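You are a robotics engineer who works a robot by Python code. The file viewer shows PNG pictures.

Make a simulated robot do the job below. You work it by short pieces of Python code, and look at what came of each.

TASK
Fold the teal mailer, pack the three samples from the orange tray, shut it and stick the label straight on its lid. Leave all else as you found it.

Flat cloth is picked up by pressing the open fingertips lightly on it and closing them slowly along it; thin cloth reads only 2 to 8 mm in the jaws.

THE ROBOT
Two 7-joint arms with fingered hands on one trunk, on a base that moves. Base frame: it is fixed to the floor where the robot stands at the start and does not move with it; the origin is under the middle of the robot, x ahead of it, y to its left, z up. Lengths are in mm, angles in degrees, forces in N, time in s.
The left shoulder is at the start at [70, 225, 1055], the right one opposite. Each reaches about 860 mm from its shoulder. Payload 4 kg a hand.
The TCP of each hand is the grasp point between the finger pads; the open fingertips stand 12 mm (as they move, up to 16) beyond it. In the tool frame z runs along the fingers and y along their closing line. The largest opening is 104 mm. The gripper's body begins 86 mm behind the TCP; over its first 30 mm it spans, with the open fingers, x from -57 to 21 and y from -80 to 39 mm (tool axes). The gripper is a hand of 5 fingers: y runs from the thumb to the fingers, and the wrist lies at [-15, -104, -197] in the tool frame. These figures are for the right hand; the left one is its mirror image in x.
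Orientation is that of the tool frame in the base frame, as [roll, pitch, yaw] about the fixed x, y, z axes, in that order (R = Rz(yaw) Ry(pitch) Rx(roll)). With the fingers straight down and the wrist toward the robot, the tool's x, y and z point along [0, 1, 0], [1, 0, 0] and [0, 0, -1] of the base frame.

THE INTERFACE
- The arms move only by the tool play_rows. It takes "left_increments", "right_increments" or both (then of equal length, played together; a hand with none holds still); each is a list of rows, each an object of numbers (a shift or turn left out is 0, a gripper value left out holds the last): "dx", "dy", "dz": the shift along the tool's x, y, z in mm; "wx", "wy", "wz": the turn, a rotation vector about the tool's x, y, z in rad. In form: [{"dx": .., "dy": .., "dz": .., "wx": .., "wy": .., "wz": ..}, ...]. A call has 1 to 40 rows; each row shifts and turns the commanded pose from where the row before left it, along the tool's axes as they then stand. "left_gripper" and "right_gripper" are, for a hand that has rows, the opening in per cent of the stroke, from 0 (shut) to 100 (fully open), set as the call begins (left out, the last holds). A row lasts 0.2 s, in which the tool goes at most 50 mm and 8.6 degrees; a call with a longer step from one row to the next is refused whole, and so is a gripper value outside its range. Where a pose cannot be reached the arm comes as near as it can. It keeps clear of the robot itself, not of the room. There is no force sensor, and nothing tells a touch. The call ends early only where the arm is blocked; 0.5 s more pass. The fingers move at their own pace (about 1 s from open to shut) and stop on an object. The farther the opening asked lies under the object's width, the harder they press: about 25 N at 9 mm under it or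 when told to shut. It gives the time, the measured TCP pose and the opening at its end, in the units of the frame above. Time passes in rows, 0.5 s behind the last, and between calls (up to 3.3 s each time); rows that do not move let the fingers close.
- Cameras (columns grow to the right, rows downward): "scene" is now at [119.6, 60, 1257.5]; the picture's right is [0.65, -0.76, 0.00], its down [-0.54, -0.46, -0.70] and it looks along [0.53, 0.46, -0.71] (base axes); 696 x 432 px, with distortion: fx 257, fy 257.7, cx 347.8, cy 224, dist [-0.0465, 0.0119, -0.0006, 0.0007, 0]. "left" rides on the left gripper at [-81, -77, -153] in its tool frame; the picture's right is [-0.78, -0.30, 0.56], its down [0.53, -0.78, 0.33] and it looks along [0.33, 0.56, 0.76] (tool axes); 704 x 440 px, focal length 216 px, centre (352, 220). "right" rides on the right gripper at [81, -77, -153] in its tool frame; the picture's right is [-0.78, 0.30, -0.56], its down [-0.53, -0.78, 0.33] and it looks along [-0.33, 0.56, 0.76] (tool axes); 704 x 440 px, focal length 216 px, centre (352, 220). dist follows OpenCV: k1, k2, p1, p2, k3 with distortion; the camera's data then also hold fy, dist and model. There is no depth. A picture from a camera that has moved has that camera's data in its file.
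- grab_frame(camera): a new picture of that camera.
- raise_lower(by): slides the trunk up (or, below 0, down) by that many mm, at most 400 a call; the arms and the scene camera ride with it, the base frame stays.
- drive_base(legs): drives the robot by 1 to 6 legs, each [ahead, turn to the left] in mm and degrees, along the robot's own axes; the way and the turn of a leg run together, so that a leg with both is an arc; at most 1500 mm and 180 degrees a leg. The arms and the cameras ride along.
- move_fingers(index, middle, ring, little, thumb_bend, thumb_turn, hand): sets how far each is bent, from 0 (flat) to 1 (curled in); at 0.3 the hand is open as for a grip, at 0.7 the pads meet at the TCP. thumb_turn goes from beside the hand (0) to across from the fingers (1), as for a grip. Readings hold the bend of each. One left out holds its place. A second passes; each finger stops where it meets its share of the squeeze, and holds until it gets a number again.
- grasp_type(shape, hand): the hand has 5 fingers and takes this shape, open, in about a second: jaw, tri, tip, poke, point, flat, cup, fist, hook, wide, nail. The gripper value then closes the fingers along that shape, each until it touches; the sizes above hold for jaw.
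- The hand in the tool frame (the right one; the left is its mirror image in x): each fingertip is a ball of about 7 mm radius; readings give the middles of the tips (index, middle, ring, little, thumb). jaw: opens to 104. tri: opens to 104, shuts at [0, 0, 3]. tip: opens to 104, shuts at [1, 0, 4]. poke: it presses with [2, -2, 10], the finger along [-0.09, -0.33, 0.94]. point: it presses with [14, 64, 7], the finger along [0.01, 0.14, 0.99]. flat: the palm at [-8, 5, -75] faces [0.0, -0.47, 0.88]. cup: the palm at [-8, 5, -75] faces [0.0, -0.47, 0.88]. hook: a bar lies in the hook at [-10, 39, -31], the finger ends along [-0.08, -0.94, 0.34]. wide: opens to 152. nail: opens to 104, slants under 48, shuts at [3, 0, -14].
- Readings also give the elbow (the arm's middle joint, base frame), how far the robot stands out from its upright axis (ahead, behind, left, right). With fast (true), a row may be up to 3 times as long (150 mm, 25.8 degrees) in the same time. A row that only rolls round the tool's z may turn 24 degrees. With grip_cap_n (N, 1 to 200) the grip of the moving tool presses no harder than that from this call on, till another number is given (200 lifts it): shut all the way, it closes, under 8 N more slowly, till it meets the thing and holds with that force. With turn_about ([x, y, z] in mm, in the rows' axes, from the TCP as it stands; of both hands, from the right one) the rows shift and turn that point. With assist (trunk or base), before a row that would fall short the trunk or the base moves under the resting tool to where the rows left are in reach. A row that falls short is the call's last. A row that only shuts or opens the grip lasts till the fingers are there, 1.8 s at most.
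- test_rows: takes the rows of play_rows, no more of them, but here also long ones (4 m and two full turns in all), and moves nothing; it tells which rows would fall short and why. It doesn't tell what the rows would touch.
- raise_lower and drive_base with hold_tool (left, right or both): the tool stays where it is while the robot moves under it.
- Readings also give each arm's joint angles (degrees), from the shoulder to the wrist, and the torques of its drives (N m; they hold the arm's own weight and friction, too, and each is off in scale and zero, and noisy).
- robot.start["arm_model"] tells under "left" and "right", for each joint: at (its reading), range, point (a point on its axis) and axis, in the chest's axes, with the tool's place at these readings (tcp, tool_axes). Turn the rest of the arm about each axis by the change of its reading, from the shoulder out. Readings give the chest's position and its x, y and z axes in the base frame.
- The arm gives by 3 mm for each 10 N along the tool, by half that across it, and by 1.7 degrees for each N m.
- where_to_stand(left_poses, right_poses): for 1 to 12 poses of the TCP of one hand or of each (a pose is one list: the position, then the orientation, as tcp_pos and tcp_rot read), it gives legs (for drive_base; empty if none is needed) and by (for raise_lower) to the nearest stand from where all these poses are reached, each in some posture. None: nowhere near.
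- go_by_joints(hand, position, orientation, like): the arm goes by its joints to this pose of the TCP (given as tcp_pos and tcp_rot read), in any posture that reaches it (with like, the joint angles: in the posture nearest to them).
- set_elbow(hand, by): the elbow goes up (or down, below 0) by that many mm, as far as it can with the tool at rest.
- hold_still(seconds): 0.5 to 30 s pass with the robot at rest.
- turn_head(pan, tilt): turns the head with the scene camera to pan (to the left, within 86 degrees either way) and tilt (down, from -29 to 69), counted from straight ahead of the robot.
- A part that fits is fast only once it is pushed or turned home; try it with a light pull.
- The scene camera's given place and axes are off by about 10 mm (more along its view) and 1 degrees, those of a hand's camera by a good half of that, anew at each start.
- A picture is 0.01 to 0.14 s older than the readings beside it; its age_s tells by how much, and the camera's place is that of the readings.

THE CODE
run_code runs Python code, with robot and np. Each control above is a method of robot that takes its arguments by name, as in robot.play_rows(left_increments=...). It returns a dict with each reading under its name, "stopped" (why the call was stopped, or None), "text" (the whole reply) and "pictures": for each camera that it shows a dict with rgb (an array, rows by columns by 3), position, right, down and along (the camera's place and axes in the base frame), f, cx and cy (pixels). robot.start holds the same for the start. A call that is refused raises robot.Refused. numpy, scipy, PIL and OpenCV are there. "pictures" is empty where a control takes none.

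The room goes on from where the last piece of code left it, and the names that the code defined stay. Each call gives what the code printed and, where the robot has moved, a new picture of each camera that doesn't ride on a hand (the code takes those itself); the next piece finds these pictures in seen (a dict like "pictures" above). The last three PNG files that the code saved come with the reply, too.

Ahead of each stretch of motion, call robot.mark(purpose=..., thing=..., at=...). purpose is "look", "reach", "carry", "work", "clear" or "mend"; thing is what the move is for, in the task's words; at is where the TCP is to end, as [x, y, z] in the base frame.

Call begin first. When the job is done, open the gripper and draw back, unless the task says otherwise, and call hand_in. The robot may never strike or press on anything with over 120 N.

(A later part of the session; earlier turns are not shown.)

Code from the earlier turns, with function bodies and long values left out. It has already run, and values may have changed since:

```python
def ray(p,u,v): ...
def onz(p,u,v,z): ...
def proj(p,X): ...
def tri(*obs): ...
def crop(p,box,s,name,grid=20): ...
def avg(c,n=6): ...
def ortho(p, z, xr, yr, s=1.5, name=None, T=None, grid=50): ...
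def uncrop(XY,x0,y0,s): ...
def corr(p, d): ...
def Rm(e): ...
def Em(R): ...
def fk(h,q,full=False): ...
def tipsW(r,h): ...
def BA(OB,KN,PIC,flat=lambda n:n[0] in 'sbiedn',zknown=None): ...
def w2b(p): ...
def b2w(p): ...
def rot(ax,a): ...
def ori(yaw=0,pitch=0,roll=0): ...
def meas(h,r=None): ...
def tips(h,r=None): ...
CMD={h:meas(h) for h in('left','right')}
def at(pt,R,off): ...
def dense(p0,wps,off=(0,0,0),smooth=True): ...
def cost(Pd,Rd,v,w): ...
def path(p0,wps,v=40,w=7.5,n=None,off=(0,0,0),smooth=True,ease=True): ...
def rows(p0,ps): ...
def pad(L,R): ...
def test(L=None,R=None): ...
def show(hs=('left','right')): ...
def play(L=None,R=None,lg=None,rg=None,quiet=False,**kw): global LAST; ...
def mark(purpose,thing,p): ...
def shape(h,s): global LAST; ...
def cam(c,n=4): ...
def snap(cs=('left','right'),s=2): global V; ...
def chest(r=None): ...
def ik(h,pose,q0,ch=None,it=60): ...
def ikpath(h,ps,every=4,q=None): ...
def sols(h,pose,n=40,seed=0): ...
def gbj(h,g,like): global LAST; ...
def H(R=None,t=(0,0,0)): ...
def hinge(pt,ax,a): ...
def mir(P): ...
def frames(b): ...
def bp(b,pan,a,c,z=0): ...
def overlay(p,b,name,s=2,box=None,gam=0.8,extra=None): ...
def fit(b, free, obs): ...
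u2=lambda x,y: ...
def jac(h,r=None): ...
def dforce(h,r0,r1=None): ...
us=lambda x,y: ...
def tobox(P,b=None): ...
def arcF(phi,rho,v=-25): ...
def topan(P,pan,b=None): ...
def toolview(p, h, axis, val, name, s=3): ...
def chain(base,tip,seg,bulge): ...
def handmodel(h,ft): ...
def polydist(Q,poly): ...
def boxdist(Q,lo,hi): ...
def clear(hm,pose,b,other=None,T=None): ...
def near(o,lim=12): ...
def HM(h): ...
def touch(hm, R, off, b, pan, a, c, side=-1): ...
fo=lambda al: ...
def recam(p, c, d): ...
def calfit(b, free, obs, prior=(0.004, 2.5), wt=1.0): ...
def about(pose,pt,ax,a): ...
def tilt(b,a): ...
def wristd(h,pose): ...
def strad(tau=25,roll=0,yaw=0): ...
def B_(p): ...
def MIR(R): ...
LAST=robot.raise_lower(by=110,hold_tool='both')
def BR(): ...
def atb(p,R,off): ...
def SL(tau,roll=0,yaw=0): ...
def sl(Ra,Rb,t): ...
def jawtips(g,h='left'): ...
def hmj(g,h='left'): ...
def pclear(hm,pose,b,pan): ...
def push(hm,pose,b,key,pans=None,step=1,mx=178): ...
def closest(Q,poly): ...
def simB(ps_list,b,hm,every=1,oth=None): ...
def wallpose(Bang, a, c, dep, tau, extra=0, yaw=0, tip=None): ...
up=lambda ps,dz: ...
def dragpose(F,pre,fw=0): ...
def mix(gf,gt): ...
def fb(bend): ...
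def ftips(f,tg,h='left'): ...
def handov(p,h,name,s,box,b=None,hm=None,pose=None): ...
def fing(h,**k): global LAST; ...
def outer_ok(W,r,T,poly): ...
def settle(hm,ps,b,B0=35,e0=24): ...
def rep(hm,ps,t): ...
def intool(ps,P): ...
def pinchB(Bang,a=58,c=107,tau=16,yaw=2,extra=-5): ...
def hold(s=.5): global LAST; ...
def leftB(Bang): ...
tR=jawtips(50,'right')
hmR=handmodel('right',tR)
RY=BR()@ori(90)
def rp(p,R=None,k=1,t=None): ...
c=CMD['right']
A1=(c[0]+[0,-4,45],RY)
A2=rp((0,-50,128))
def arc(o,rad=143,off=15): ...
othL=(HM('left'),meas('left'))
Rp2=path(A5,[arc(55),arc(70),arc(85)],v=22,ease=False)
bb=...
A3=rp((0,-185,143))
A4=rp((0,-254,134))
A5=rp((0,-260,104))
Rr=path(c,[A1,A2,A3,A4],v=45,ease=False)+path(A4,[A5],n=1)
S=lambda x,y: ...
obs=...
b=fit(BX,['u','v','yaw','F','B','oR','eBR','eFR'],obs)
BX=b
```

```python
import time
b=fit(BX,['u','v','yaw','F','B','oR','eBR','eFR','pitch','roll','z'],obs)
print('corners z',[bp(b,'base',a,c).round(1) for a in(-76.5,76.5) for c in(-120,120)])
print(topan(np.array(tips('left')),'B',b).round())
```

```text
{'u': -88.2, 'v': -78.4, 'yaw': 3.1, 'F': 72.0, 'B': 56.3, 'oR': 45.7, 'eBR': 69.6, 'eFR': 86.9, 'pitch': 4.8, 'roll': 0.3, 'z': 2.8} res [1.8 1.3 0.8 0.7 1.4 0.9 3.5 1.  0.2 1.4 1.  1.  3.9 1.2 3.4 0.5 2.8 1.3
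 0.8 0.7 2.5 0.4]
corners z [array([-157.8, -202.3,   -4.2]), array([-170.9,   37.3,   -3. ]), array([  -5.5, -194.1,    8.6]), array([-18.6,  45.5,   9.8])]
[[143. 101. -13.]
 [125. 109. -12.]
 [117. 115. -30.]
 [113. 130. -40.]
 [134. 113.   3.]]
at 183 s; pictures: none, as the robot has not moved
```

```python
BX=b
def BRf(b): return frames(b)['base'][:3,:3]
bF=dict(BX,pitch=0,roll=0,z=-1,yaw=1.5,B=90,eBR=90)
Rfin=BRf(bF)@rot('y',-18)@ori(90)
pE=(76.5+48,-171,-1.5)
Tf=frames(bF)['eBR'];RE=Tf[:3,:3].T@Rfin
def earR(b,dz=0):
    T=frames(b)['eBR'];R=T[:3,:3]@RE;return ((T@[*pE,1])[:3]-R[:,2]*dz,R)
print(Rfin.round(2),tobox(earR(bF)[0],bF).round())
hS=handmodel('right',jawtips(3,'right'));h30=handmodel('right',jawtips(30,'right'))
print('final',near(clear(hS,earR(bF),bF),20))
print('tips on ear',topan(earR(bF)[0]+jawtips(3,'right')@Rfin.T,'eBR',bF).round())
othL=(HM('left'),meas('left'))
for dz in(0,15,30,45,60): print(dz,near(clear(h30,earR(BX,dz),BX,othL),15))
G=earR(BX);print(tobox(G[0]).round(),G[1].round(2),wristd('right',G),wristd('right',earR(bF)))
c=CMD['right'];g1=(c[0]+[5,5,38],sl(c[1],G[1],.1));g2=(earR(BX,75)[0]+[-8,-30,0],sl(c[1],G[1],.8))
Rr=path(c,[g1,g2,earR(BX,40),G],v=40)
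for ps in Rr: print(tobox(ps[0]).round(),near(clear(h30,ps,BX,othL),12))
test(None,Rr+path(G,[earR(bF)]))
```

```text
[[-0.95 -0.03  0.31]
 [-0.02  1.    0.01]
 [-0.31  0.   -0.95]] [  23. -117.   47.]
final {'B': (9.3, 'littleT'), 'lid': (9.7, 'littleT'), 'eBR': (0.1, 'indexT'), 'dR': (10.9, 'littleT'), 'oR': (17.8, 'thumbT')}
tips on ear [[ 119. -175.    7.]
 [ 124. -159.    7.]
 [ 133. -145.    8.]
 [ 149. -135.   10.]
 [ 122. -170.  -11.]]
0 {'eBR': (14.1, 'indexT'), 'oR': (6.4, 'thumbT'), 'sR': (7.3, 'thumb3'), 'iR': (8.1, 'thumb3')}
15 {'eBR': (14.1, 'indexT')}
30 {}
45 {}
60 {}
[  61. -136.   67.] [[-0.91 -0.36 -0.21]
 [-0.38  0.92  0.1 ]
 [ 0.16  0.17 -0.97]] 563.0706033355196 413.3080225883898
[  -3. -287.  129.] {}
[  14. -270.  144.] {}
[  37. -241.  142.] {}
[  59. -209.  140.] {'iR': (10.9, 'thumbT')}
[  73. -174.  139.] {}
[  73. -145.  116.] {}
[  66. -137.   81.] {}
[  61. -136.   67.] {'oR': (6.4, 'thumbT'), 'sR': (7.3, 'thumb3'), 'iR': (8.1, 'thumb3')}
14 rows: every row is in reach
right fingertips at the last pose, as now bent (base frame): [[560.0, 199.0, 827.0], [576.0, 205.0, 832.0], [590.0, 209.0, 841.0], [599.0, 214.0, 857.0], [587.0, 137.0, 829.0]]
at 183 s; pictures: scene
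```

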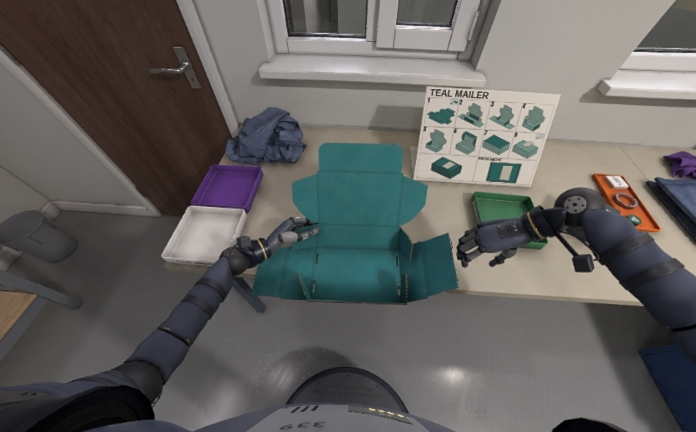

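```python
pE=(76.5+45,-170,-1.5);G=earR(BX)
g1=(c[0]+[5,3,40],sl(c[1],G[1],.1));g2=(earR(BX,80)[0]+[-8,-30,0],sl(c[1],G[1],.8))
Rr=path(c,[g1,g2,earR(BX,34)],v=42)
mark('reach','right back ear of the teal mailer',G[0])
play(None,Rr,rg=25)
snap([])
overlay(V['right'],BX,'right.png',4,(240,130,520,380));overlay(V['left'],BX,'left.png',4,(400,150,680,420));print(topan(np.array(tips('right')),'eBR').round())
```

```text
t 185.0 rows 7 chest z 1253.5
left tcp [-10.7  36.1  52.8] err [ 1.6  1.7 -2.6] rot err [0.3 0.2 0.3] open 27.3 wide elbow [-408.  278.  168.]
   tips [[23.5, 28.4, 61.3], [14.4, 36.4, 45.6], [23.9, 44.3, 30.4], [30.8, 59.3, 21.6], [7.7, 40.0, 60.5]]
   q [6.3, 24.6, -19.6, 77.3, 119.6, -39.8, -28.0] tau [10.15, 4.1, 2.59, 3.96, 0.6, -0.47, -0.31]
right tcp [ -18.4 -217.3  104.5] err [ 0.6 -2.8  1. ] rot err [ 0.  -0.1  0.1] open 23.2 jaw elbow [-216. -433.  276.]
   tips [[-32.4, -200.9, 104.9], [-16.4, -194.1, 102.7], [-0.0, -186.6, 103.5], [15.3, -181.1, 113.3], [-11.6, -236.5, 98.1]]
   q [47.3, 26.7, -43.0, 65.5, 94.2, -98.1, -81.3] tau [15.42, 2.43, 4.76, 4.21, 0.93, -0.08, 0.0]
[[ 149. -186.   16.]
 [ 155. -170.   16.]
 [ 164. -154.   17.]
 [ 180. -144.   19.]
 [ 152. -181.  -25.]]
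at 185 s; pictures: scene, right.png, left.png
```

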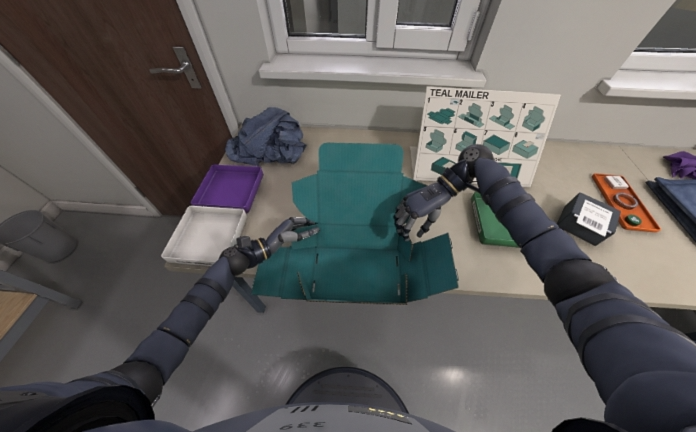

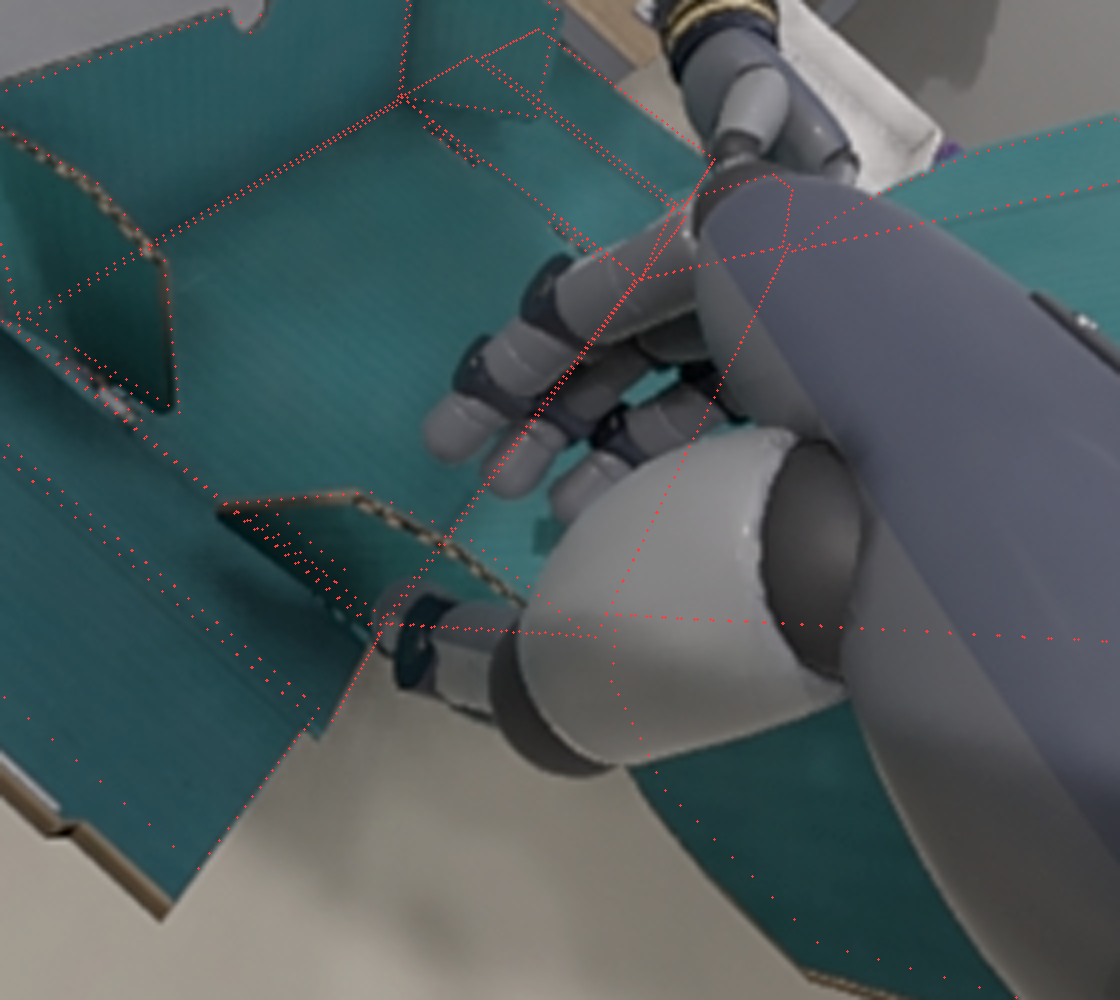

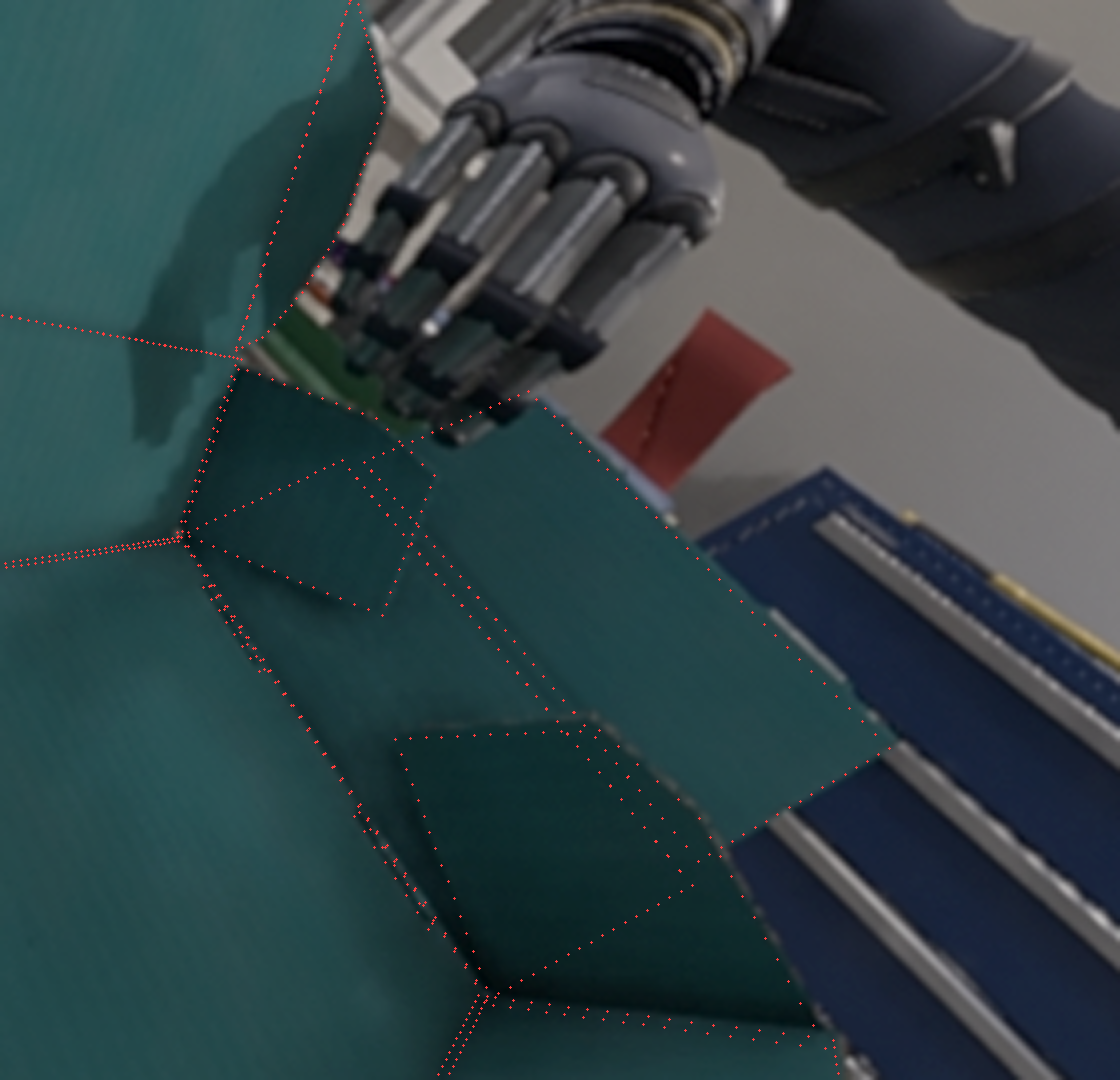

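```python
play(None,path(CMD['right'],[G],n=2),quiet=True)
rR0=LAST
play(None,[G,G,G],rg=0);print(LAST['right_fingertips'],LAST['right_bend'])
print(topan(np.array(tips('right')),'eBR').round())
snap([])
overlay(V['right'],BX,'right.png');overlay(V['left'],BX,'left.png')
```

```text
t 187.6 rows 3 chest z 1253.5
left tcp [-8.4 33.7 51.9] err [ 3.9 -0.7 -3.5] rot err [0.4 0.2 0.2] open 17.9 wide elbow [-408.  278.  168.]
   tips [[26.3, 27.8, 60.9], [16.7, 33.8, 44.8], [23.9, 42.3, 30.1], [28.9, 57.1, 18.4], [11.1, 37.5, 58.4]]
   q [6.3, 24.5, -19.8, 77.3, 119.5, -39.7, -28.0] tau [10.54, 5.82, 3.54, 3.86, 0.71, -0.16, -0.2]
right tcp [ -25.4 -212.3   71.4] err [ 0.9 -1.2  1. ] rot err [ 0.  -0.1  0.4] open 0.1 jaw elbow [-224. -430.  265.]
   tips [[-35.1, -208.5, 70.1], [-18.7, -202.8, 68.1], [-1.7, -196.5, 66.5], [14.8, -192.2, 77.2], [-25.3, -216.7, 68.7]]
   q [44.8, 25.6, -43.8, 63.4, 92.6, -95.7, -84.7] tau [15.45, 4.04, 5.25, 2.89, 0.28, -0.27, 0.18]
[[7.2, 6.8, 3.7], [-10.3, 5.7, 2.8], [-28.4, 5.0, 1.4], [-43.4, 4.8, -12.1], [1.2, -4.5, 2.2]] [0.69, 0.7, 0.71, 0.71, 0.72, 1.0]
[[ 117. -176.    4.]
 [ 123. -160.    3.]
 [ 130. -143.    2.]
 [ 148. -133.    2.]
 [ 120. -171.   -7.]]
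at 188 s; pictures: scene, right.png, left.png
```

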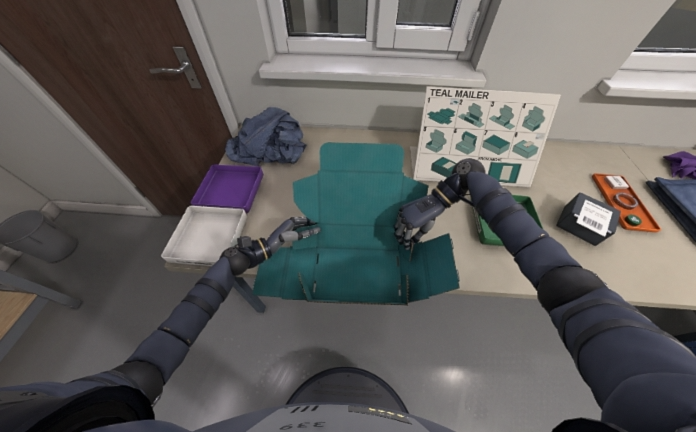

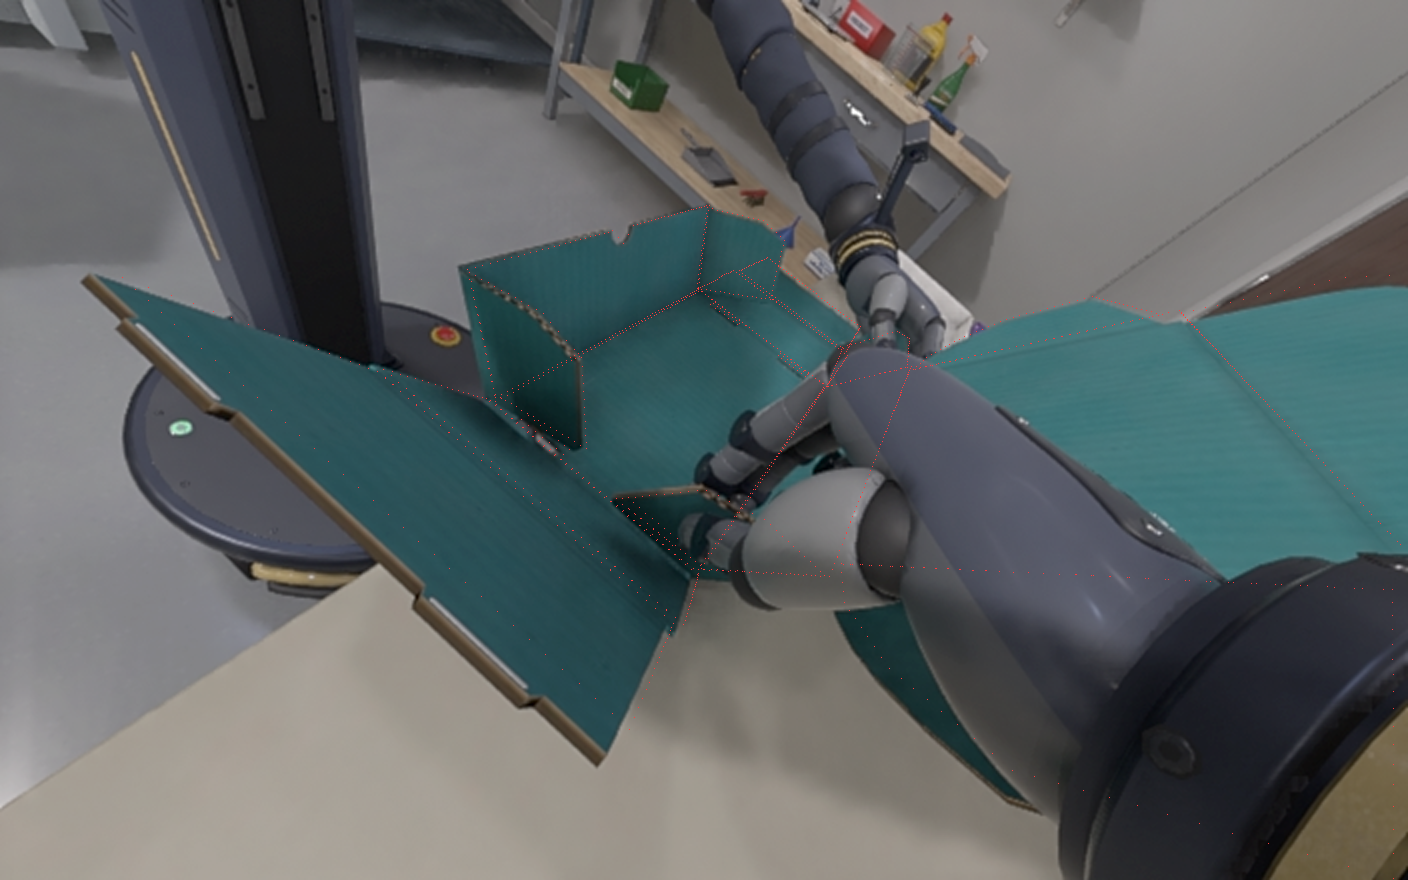

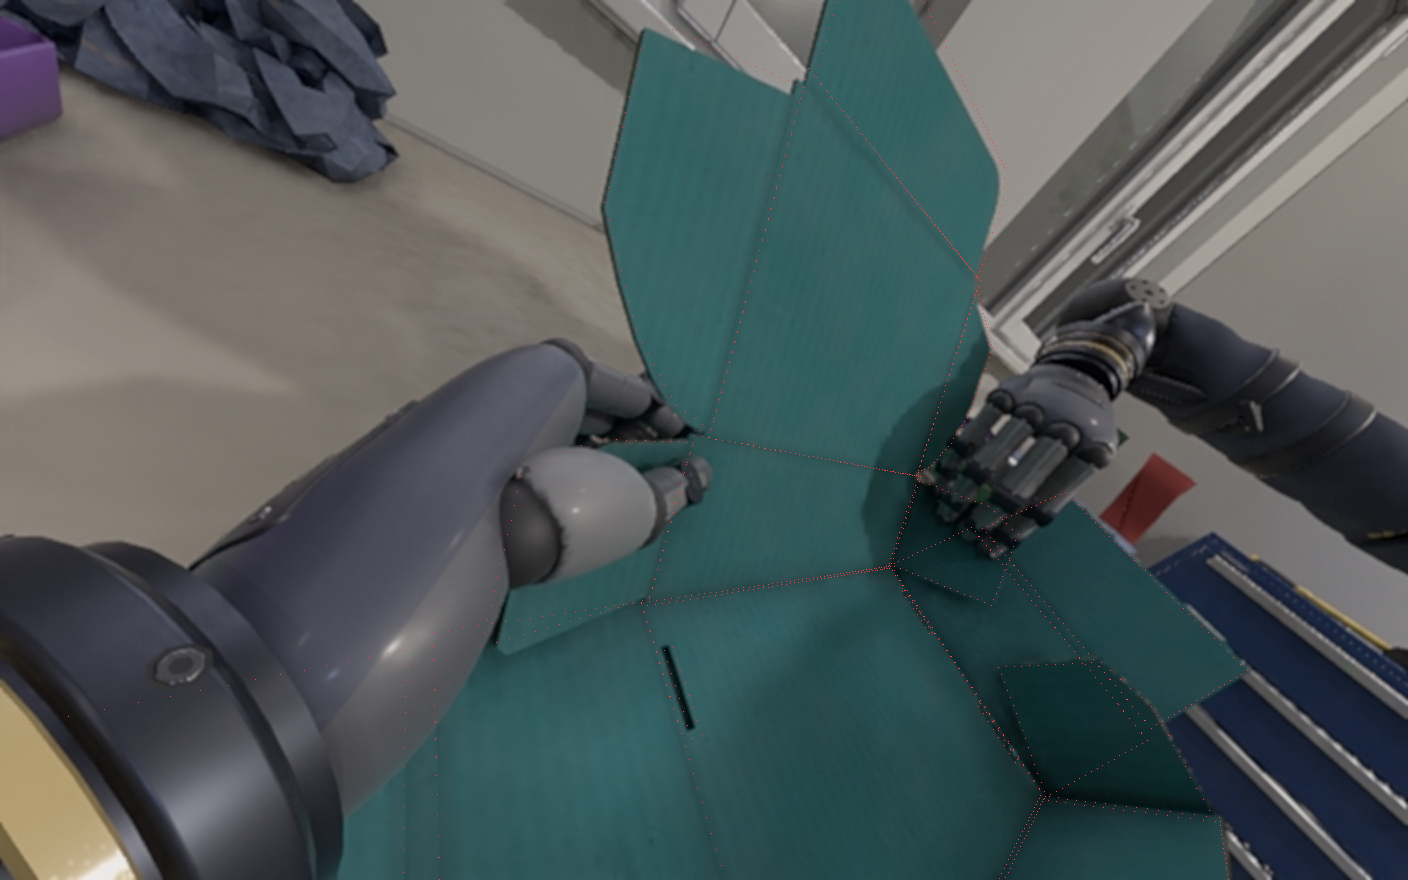

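```python
def rel(pose,b,pan):
    T=frames(b)[pan];return (T[:3,:3].T@(pose[0]-T[:3,3]),T[:3,:3].T@pose[1])
def absp(r,b,pan):
    T=frames(b)[pan];return (T[:3,3]+T[:3,:3]@r[0],T[:3,:3]@r[1])
def mixb(a,b,t): return {k:a[k]+(b[k]-a[k])*t for k in a}
rL=rel(CMD['left'],BX,'B');rE=rel(CMD['right'],BX,'eBR')
b1=dict(BX,u=-70,v=-77,yaw=1.5,pitch=0,roll=0,z=-1,B=66,eBR=78)
L1=[absp(rL,mixb(BX,b1,t),'B') for t in(.35,.75,1)];R1=[absp(rE,mixb(BX,b1,t),'eBR') for t in(.35,.75,1)]
b2=dict(b1,B=87,eBR=90)
R2=[absp(rE,mixb(b1,b2,t),'eBR') for t in(.05,.15,.4,.65,.88,1)];R2[-1]=up(R2[-1],-1.5)
t55=jawtips(55);h55=handmodel('left',t55)
Rs=BRf(b2)@SL(24,0,0)
def Bb(p,b): return bp(b,'base',*p)
o1=(L1[-1][0]+[10,45,6],sl(L1[-1][1],Rs,.3));o2=at(Bb((88,208,52),b2),Rs,t55[4])
L2=path(L1[-1],[o1,o2],n=6)
for l,r_,t in zip(L2,R2,(.05,.15,.4,.65,.88,1)):
    bb=dict(mixb(b1,b2,t),eBL=25);print(tobox(l[0]+l[1]@t55[4],b2).round(),tobox(l[0]+l[1]@t55[0],b2).round(),near(clear(h55,l,bb),8))
test(L1+L2,R1+R2)
```

```text
[ 45. 122.  40.] [114. 115.  60.] {'B': (1.7, 'indexT'), 'lid': (4.3, 'indexT'), 'eBL': (1.9, 'indexT'), 'dL': (5.4, 'indexT'), 'white': (4.5, 'wrist')}
[ 50. 143.  44.] [120. 137.  62.] {'white': (-1.6, 'wrist')}
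[ 58. 164.  47.] [129. 159.  61.] {'eBL': (-2.0, 'thumb3'), 'white': (5.6, 'wrist')}
[ 69. 183.  49.] [140. 179.  60.] {'eBL': (3.9, 'thumbT')}
[ 82. 201.  51.] [154. 198.  58.] {}
[ 88. 208.  52.] [160. 205.  57.] {}
9 rows: every row is in reach
left fingertips at the last pose, as now bent (base frame): [[621.0, 525.0, 840.0], [608.0, 530.0, 826.0], [609.0, 540.0, 812.0], [607.0, 557.0, 803.0], [603.0, 530.0, 842.0]]
right fingertips at the last pose, as now bent (base frame): [[588.0, 181.0, 825.0], [603.0, 185.0, 830.0], [620.0, 189.0, 836.0], [631.0, 192.0, 853.0], [597.0, 171.0, 827.0]]
at 188 s; pictures: scene
```

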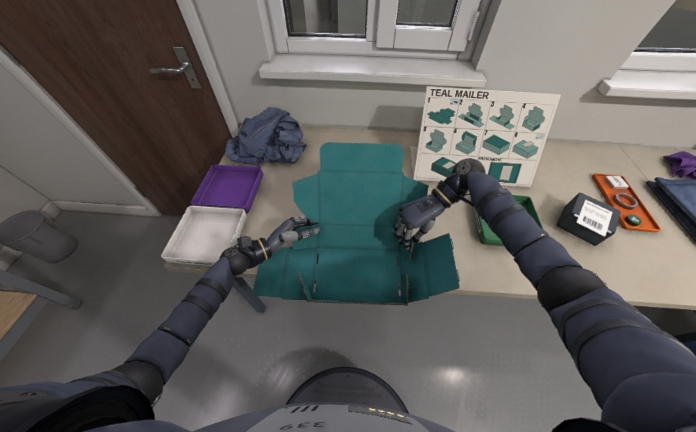

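```python
hmc=HM('left');thp=lambda ps:ps[0]+ps[1]@np.array([0,26,0.])
L1=[about(l,thp(l),BRf(b1)[:,0],a) for l,a in zip([absp(rL,mixb(BX,b1,t),'B') for t in(.35,.75,1)],(2,4,6))]
print([clear(hmc,l,b1)['white'] for l in [CMD['left']]+L1])
Rs=BRf(b2)@SL(30,0,0)
o1=(L1[-1][0]+[8,45,8],sl(L1[-1][1],Rs,.6));o2=at(Bb((88,208,52),b2),Rs,t55[4])
L2=path(L1[-1],[o1,o2],n=6)
for l,r_,t in zip(L2,R2,(.05,.15,.4,.65,.88,1)):
    bb=dict(mixb(b1,b2,t),eBL=25);print(tobox(l[0]+l[1]@t55[4],b2).round(),tobox(l[0]+l[1]@t55[0],b2).round(),near(clear(h55,l,bb),25))
```

```text
[(26.0, 'wrist'), (24.6, 'wrist'), (23.4, 'wrist'), (24.7, 'wrist')]
[ 44. 123.  41.] [113. 114.  60.] {'B': (1.3, 'indexT'), 'lid': (4.0, 'indexT'), 'eBL': (1.7, 'indexT'), 'dL': (3.6, 'index2'), 'table': (19.3, 'littleT')}
[ 48. 143.  48.] [119. 136.  62.] {'B': (16.7, 'indexT'), 'lid': (23.3, 'indexT'), 'eBL': (14.7, 'indexT'), 'dL': (13.2, 'indexT'), 'table': (22.0, 'littleT')}
[ 55. 163.  50.] [126. 157.  60.] {'eBL': (3.0, 'thumb3'), 'table': (21.8, 'littleT')}
[ 66. 183.  51.] [138. 179.  59.] {'eBL': (1.4, 'thumbT'), 'table': (21.2, 'littleT')}
[ 81. 201.  52.] [153. 198.  58.] {'table': (20.5, 'littleT')}
[ 88. 208.  52.] [160. 205.  57.] {'table': (20.1, 'littleT')}
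at 188 s; pictures: none, as the robot has not moved
```

```python
mark('work','back wall of the teal mailer',R2[-1][0])
play(L1,R1,quiet=True)
play([L1[-1]]+L2,[R1[-1]]+R2,lg=37.5);print(LAST['right_fingertips'],LAST['right_bend'],LAST['left_fingertips']);dforce('right',rR0)
BX=dict(b2,eBL=25)
snap([])
overlay(V['right'],BX,'right.png');overlay(V['left'],BX,'left.png');overlay(V['scene'],BX,'scene.png',4,(210,80,480,320))
```

```text
t 192.2 rows 7 chest z 1254.8
left tcp [ 48.7 136.2  51.3] err [-0.3 -0.6 -1.2] rot err [-0.1 -0.3 -0.1] open 58.3 wide elbow [-353.  341.  222.]
   tips [[85.7, 131.1, 54.9], [85.1, 139.5, 40.2], [84.7, 150.8, 26.4], [86.9, 168.7, 21.1], [11.4, 133.1, 50.0]]
   q [19.3, 36.5, -27.2, 70.1, 110.7, -39.6, -11.2] tau [12.44, 9.32, 3.82, 3.44, 0.56, 0.34, -0.1]
right tcp [ -41.4 -194.5   48.1] err [-0.4 -1.2  4.4] rot err [ 0.  -0.2  0.3] open 0.1 jaw elbow [-317. -493.  234.]
   tips [[-46.8, -188.0, 43.2], [-30.1, -188.5, 47.9], [-15.3, -189.9, 54.7], [-4.6, -190.1, 71.4], [-41.2, -199.0, 44.8]]
   q [25.6, 37.9, -42.7, 100.6, 67.1, -61.1, -60.9] tau [9.17, 5.37, 4.58, 2.19, -0.56, 0.47, 0.02]
[[6.3, 6.7, 3.4], [-11.0, 5.6, 3.2], [-27.1, 3.8, 0.5], [-41.7, 3.2, -12.8], [0.8, -4.5, 3.2]] [0.69, 0.7, 0.71, 0.72, 0.72, 1.0] [[-6.0, 36.8, 3.5], [11.0, 36.4, 3.5], [28.6, 36.2, 0.6], [42.1, 38.8, -12.2], [-0.1, -37.4, 2.4]]
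right dF on hand [-5.1 -0.4 11.4] dtau [-5.49  2.4  -0.24 -1.74 -1.39  0.44 -0.09]
at 192 s; pictures: scene, right.png, left.png, scene.png
```

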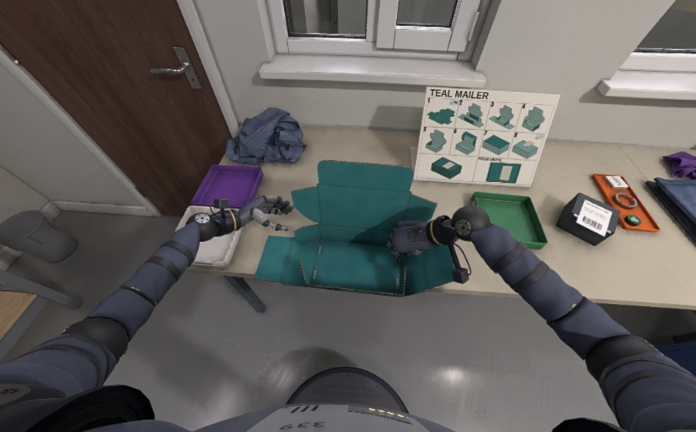

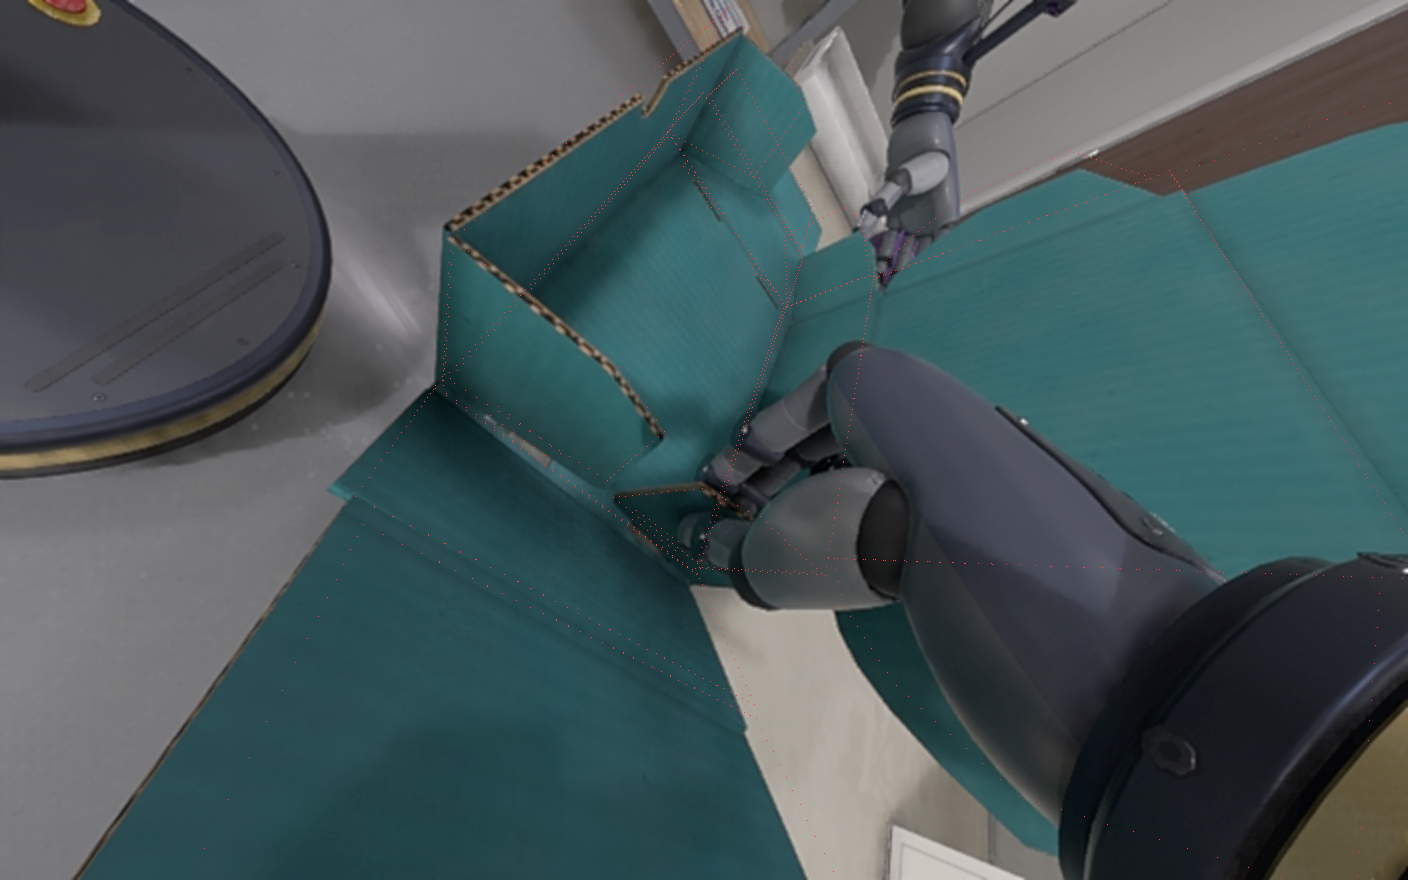

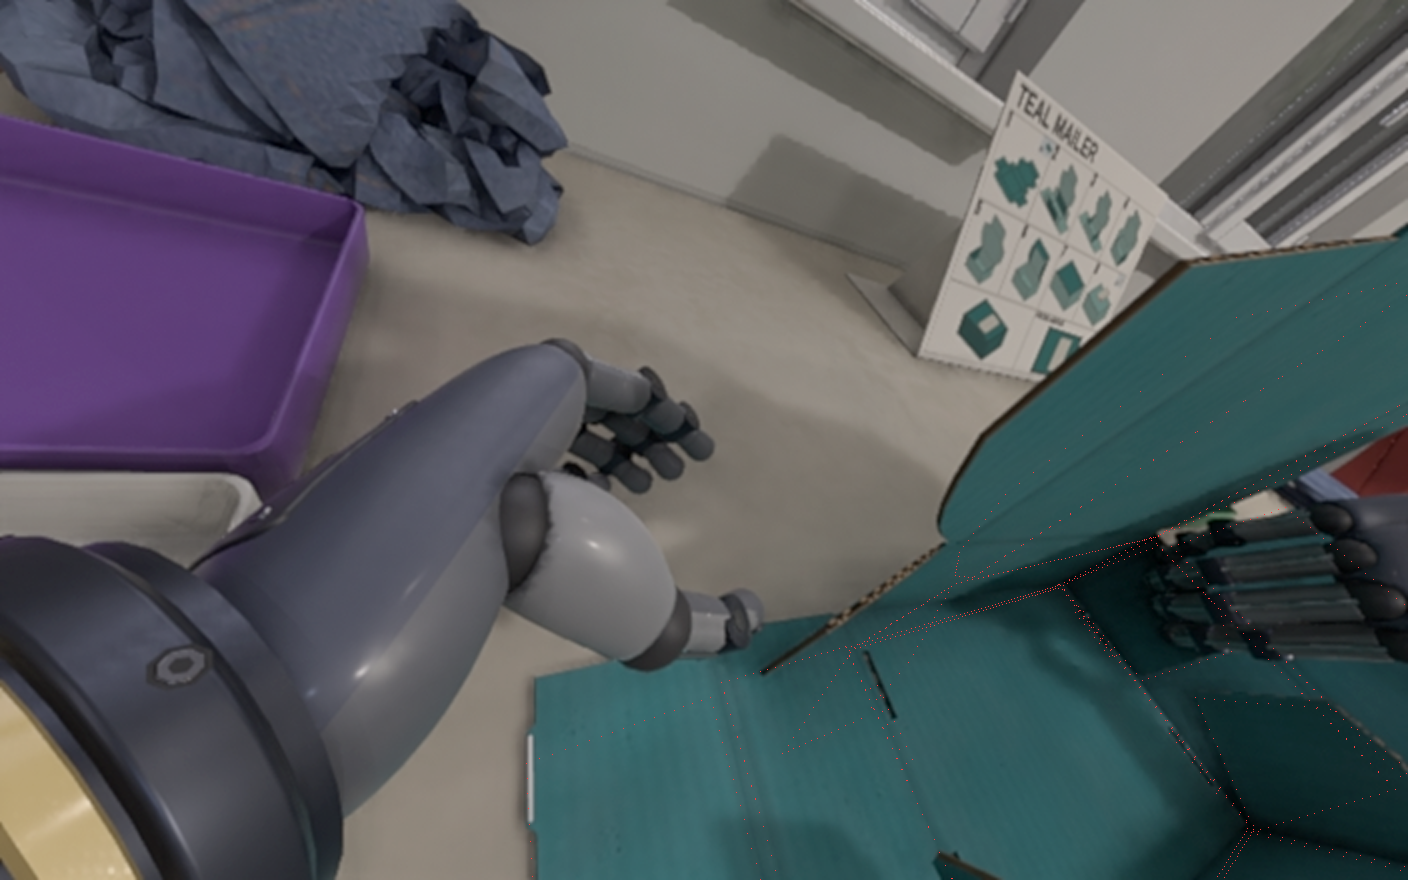

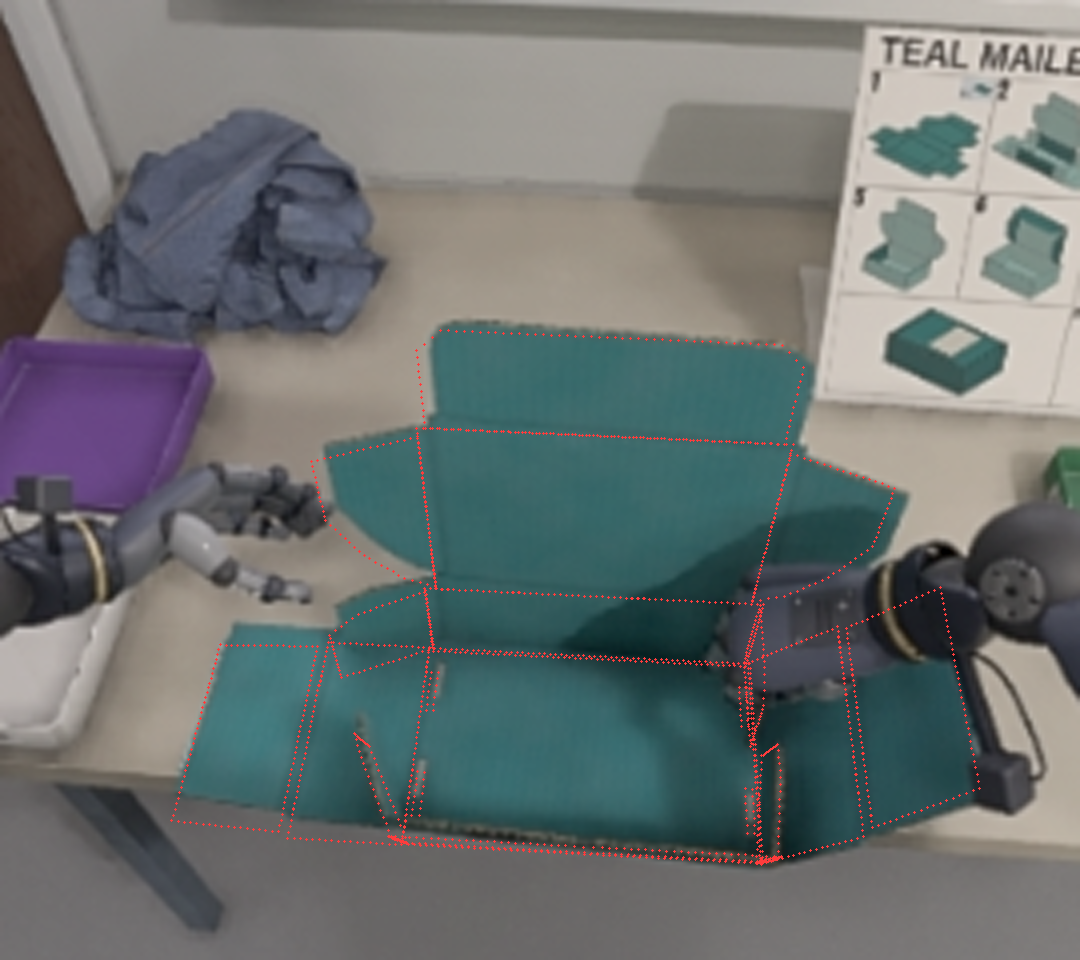

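```python
obs=[(V['scene'],'dL',271,176,S(324,445)),(V['scene'],'dR',271,-176,S(909,494)),(V['scene'],'F',-152,-117,S(780,859)),(V['scene'],'iL',-70,278,S(182,796)),(V['scene'],'iL',70,278,S(233,625)),(V['scene'],'eBL',134,188,S(337,607)),(V['scene'],'eFL',-134,188,S(362,715)),
(V['left'],'dL',218,176,u2(1186,263)),(V['left'],'iL',70,278,u2(535,678)),(V['left'],'eBL',80,188,u2(763,672)),(V['left'],'base',-76.5,-120,u2(1249,826)),(V['left'],'base',76.5,-120,u2(1063,585)),(V['left'],'eFL',-134,188,u2(941,853)),
(V['right'],'F',-152,-117,u2(447,228)),(V['right'],'F',-152,117,u2(741,30)),(V['right'],'eFR',-134,-188,u2(661,438)),(V['right'],'dL',271,176,u2(1083,169)),(V['right'],'base',-76.5,-120,u2(436,388)),(V['right'],'oR',77,-197,u2(746,727)),(V['right'],'oR',-77,-197,u2(329,489)),(V['right'],'eBL',134,188,u2(864,233)),(V['right'],'eFL',-134,188,u2(816,131)),(V['right'],'eBR',80,-188,u2(615,497)),(V['right'],'base',-76.5,120,u2(683,151))]
b=fit(BX,['u','v','yaw','F','B','oR','eBR','eFR','eBL','eFL','pitch','roll','z'],obs)
b=fit(dict(b,pitch=0,roll=0,z=-1),['u','v','yaw','F','B','oR','eBR','eFR','eBL','eFL'],obs);BX=b
print('table edge in box u at v=240:',tobox([-116.5,170,0]).round())
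t55=np.array(LAST['left_fingertips']);h55=HM('left');othR=(HM('right'),meas('right'))
Rs=BR()@SL(28,0,0)
def th(p,R=None): return at(B_(p),Rs if R is None else R,t55[4])
bb=dict(BX)
for p in[(74,186,48),(58,170,48),(42,156,48),(32,136,48),(30,112,48),(36,90,48),(44,76,48),(52,70,48)]:
    ps=th(p);bb,h=push(h55,ps,bb,'eBL',step=2);print(p,bb['eBL'],h,{k:v for k,v in near(clear(h55,ps,bb,othR),10).items() if k!='eBL'})
```

```text
{'u': -62.5, 'v': -79.6, 'yaw': -1.8, 'F': 73.8, 'B': 86.6, 'oR': 43.7, 'eBR': 92.3, 'eFR': 86.3, 'eBL': 14.8, 'eFL': 72.7, 'pitch': 2.1, 'roll': 0.3, 'z': 0.7} res [  1.2   0.8   1.4   2.2   2.6   2.4   4.5 127.2   5.    0.6   1.8   3.3
  95.5   7.6   3.2   1.4   1.8   1.5   1.    0.9   0.8   5.3   0.7   0.8]
{'u': -62.6, 'v': -81.0, 'yaw': -2.1, 'F': 71.5, 'B': 88.6, 'oR': 44.6, 'eBR': 94.5, 'eFR': 86.0, 'eBL': 15.0, 'eFL': 72.2} res [  1.6   1.6   0.9   2.3   2.3   1.8   4.7 136.2   6.2   1.3   2.7   1.3
  96.7   5.2   3.2   1.1   4.5   0.9   3.1   3.9   4.5   5.1   1.5   0.9]
table edge in box u at v=240: [-63. 249.   1.]
(74, 186, 48) 15.0 None {}
(58, 170, 48) 31.0 ('eBL', 'thumbT', array([126., 173., -10.])) {}
(42, 156, 48) 53.0 ('eBL', 'thumbT', array([125., 169.,  -9.])) {}
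(32, 136, 48) 79.0 ('eBL', 'thumbT', array([125., 166., -10.])) {}
(30, 112, 48) 107.0 ('eBL', 'thumbT', array([125., 164.,  -9.])) {}
(36, 90, 48) 135.0 ('eBL', 'thumbT', array([125., 166., -10.])) {'dL': (5.8, 'palm')}
(44, 76, 48) 151.0 ('eBL', 'thumbT', array([125., 170.,  -9.])) {'dL': (-2.6, 'palm')}
(52, 70, 48) 161.0 ('eBL', 'thumbT', array([125., 170.,  -9.])) {'dL': (-5.0, 'palm')}
at 192 s; pictures: none, as the robot has not moved
```

```python
obs[7]=(V['left'],'dL',271,176,u2(1186,263));obs.pop(12)
fit(BX,['u','v','yaw','F','B','oR','eBR','eFR','eBL','eFL','pitch','roll','z'],obs)
BX=fit(BX,['u','v','yaw','F','B','oR','eBR','eFR','eBL','eFL'],obs)
Rs=BR()@SL(21,0,0)
bb=dict(BX);PT=[(76,186,48),(60,172,47),(42,157,46),(31,136,46),(29,112,46),(35,90,46),(44,76,46),(53,70,46)]
for p in PT:
    ps=th(p);bb,h=push(h55,ps,bb,'eBL',step=2);print(p,bb['eBL'],h,{k:v for k,v in near(clear(h55,ps,bb,othR),12).items() if k!='eBL'})
L=path(CMD['left'],[th(p) for p in PT],v=24,off=t55[4]);test(L)
```

```text
{'u': -62.8, 'v': -79.7, 'yaw': -1.8, 'F': 71.2, 'B': 85.8, 'oR': 43.6, 'eBR': 92.2, 'eFR': 84.1, 'eBL': 14.5, 'eFL': 66.7, 'pitch': 1.3, 'roll': 0.2, 'z': -0.1} res [2.2 1.  1.2 2.  2.  2.5 1.1 0.7 5.2 0.9 1.8 2.3 1.2 0.8 4.  4.1 1.4 1.7
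 1.3 2.2 0.9 0.9 0.9]
{'u': -62.6, 'v': -80.8, 'yaw': -1.8, 'F': 69.8, 'B': 88.1, 'oR': 45.0, 'eBR': 94.3, 'eFR': 84.6, 'eBL': 14.5, 'eFL': 66.2} res [ 1.4  0.7  0.7  1.9  1.9  1.8  1.2 10.7  6.1  1.9  2.   1.2  1.   0.7
  2.7  4.9  0.8  1.4  6.6  4.3  1.   0.7  0.8]
(76, 186, 48) 14.5 None {'table': (9.3, 'littleT')}
(60, 172, 47) 28.5 ('eBL', 'thumbT', array([124., 174., -10.])) {'table': (8.3, 'littleT')}
(42, 157, 46) 52.5 ('eBL', 'thumbT', array([123., 170.,  -9.])) {'table': (7.3, 'littleT')}
(31, 136, 46) 78.5 ('eBL', 'thumbT', array([122., 167.,  -9.])) {'table': (7.3, 'littleT')}
(29, 112, 46) 106.5 ('eBL', 'thumbT', array([122., 166.,  -9.])) {'table': (7.3, 'littleT')}
(35, 90, 46) 132.5 ('eBL', 'thumbT', array([123., 167.,  -9.])) {'table': (7.3, 'littleT')}
(44, 76, 46) 150.5 ('eBL', 'thumbT', array([123., 170.,  -9.])) {'dL': (10.1, 'palm'), 'table': (7.3, 'littleT')}
(53, 70, 46) 162.5 ('eBL', 'thumbT', array([123., 170.,  -9.])) {'dL': (8.4, 'palm'), 'table': (7.3, 'littleT')}
9 rows: every row is in reach
left fingertips at the last pose, as now bent (base frame): [[647.0, 376.0, 835.0], [645.0, 382.0, 819.0], [642.0, 392.0, 804.0], [640.0, 408.0, 796.0], [575.0, 360.0, 830.0]]
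at 192 s; pictures: scene
```

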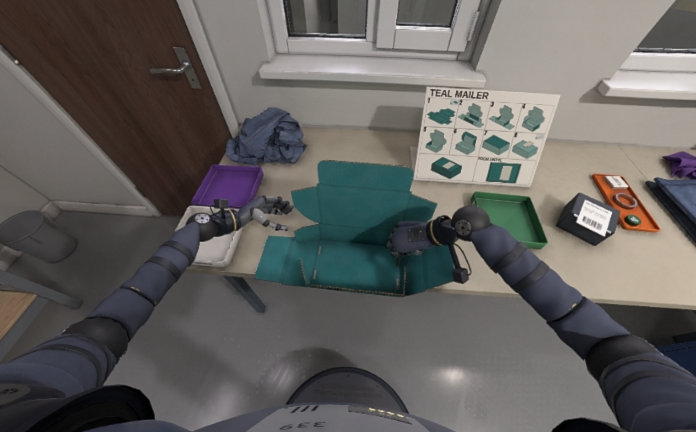

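```python
PT=[(75,184,47),(58,176,46),(38,162,46),(24,140,46)]
L=path(CMD['left'],[th(p) for p in PT],v=22,off=t55[4],ease=False)
mark('work','left back ear of the teal mailer',th((53,70,46))[0])
play(L)
BX['eBL']=76;snap([])
overlay(V['right'],BX,'right.png');overlay(V['left'],BX,'left.png');overlay(V['scene'],BX,'scene.png',4,(210,80,480,320))
```

```text
t 193.7 rows 5 chest z 1255.1
left tcp [ 4.4 60.3 44.1] err [ 1.1  0.9 -1.7] rot err [ 0.1 -0.2 -0.1] open 56.4 wide elbow [-386.  311.  191.]
   tips [[40.9, 53.7, 48.6], [40.8, 59.8, 32.7], [40.9, 68.9, 17.3], [44.1, 85.6, 9.3], [-31.6, 59.2, 43.7]]
   q [12.2, 31.2, -26.8, 76.1, 114.9, -37.9, -14.5] tau [11.04, 5.37, 3.07, 4.08, 0.62, -0.18, -0.1]
right tcp [ -39.2 -194.9   47.3] err [ 1.8 -1.6  3.6] rot err [-0.1 -0.2  0.3] open 0.1 jaw elbow [-318. -495.  233.]
   tips [[-44.6, -188.3, 42.4], [-27.9, -188.9, 47.1], [-12.1, -191.4, 55.5], [-2.4, -190.5, 70.6], [-39.0, -201.6, 44.1]]
   q [25.6, 38.0, -42.7, 100.6, 67.0, -61.0, -61.0] tau [8.64, 5.42, 4.73, 3.14, -0.15, 0.28, 0.18]
at 194 s; pictures: scene, right.png, left.png, scene.png
```

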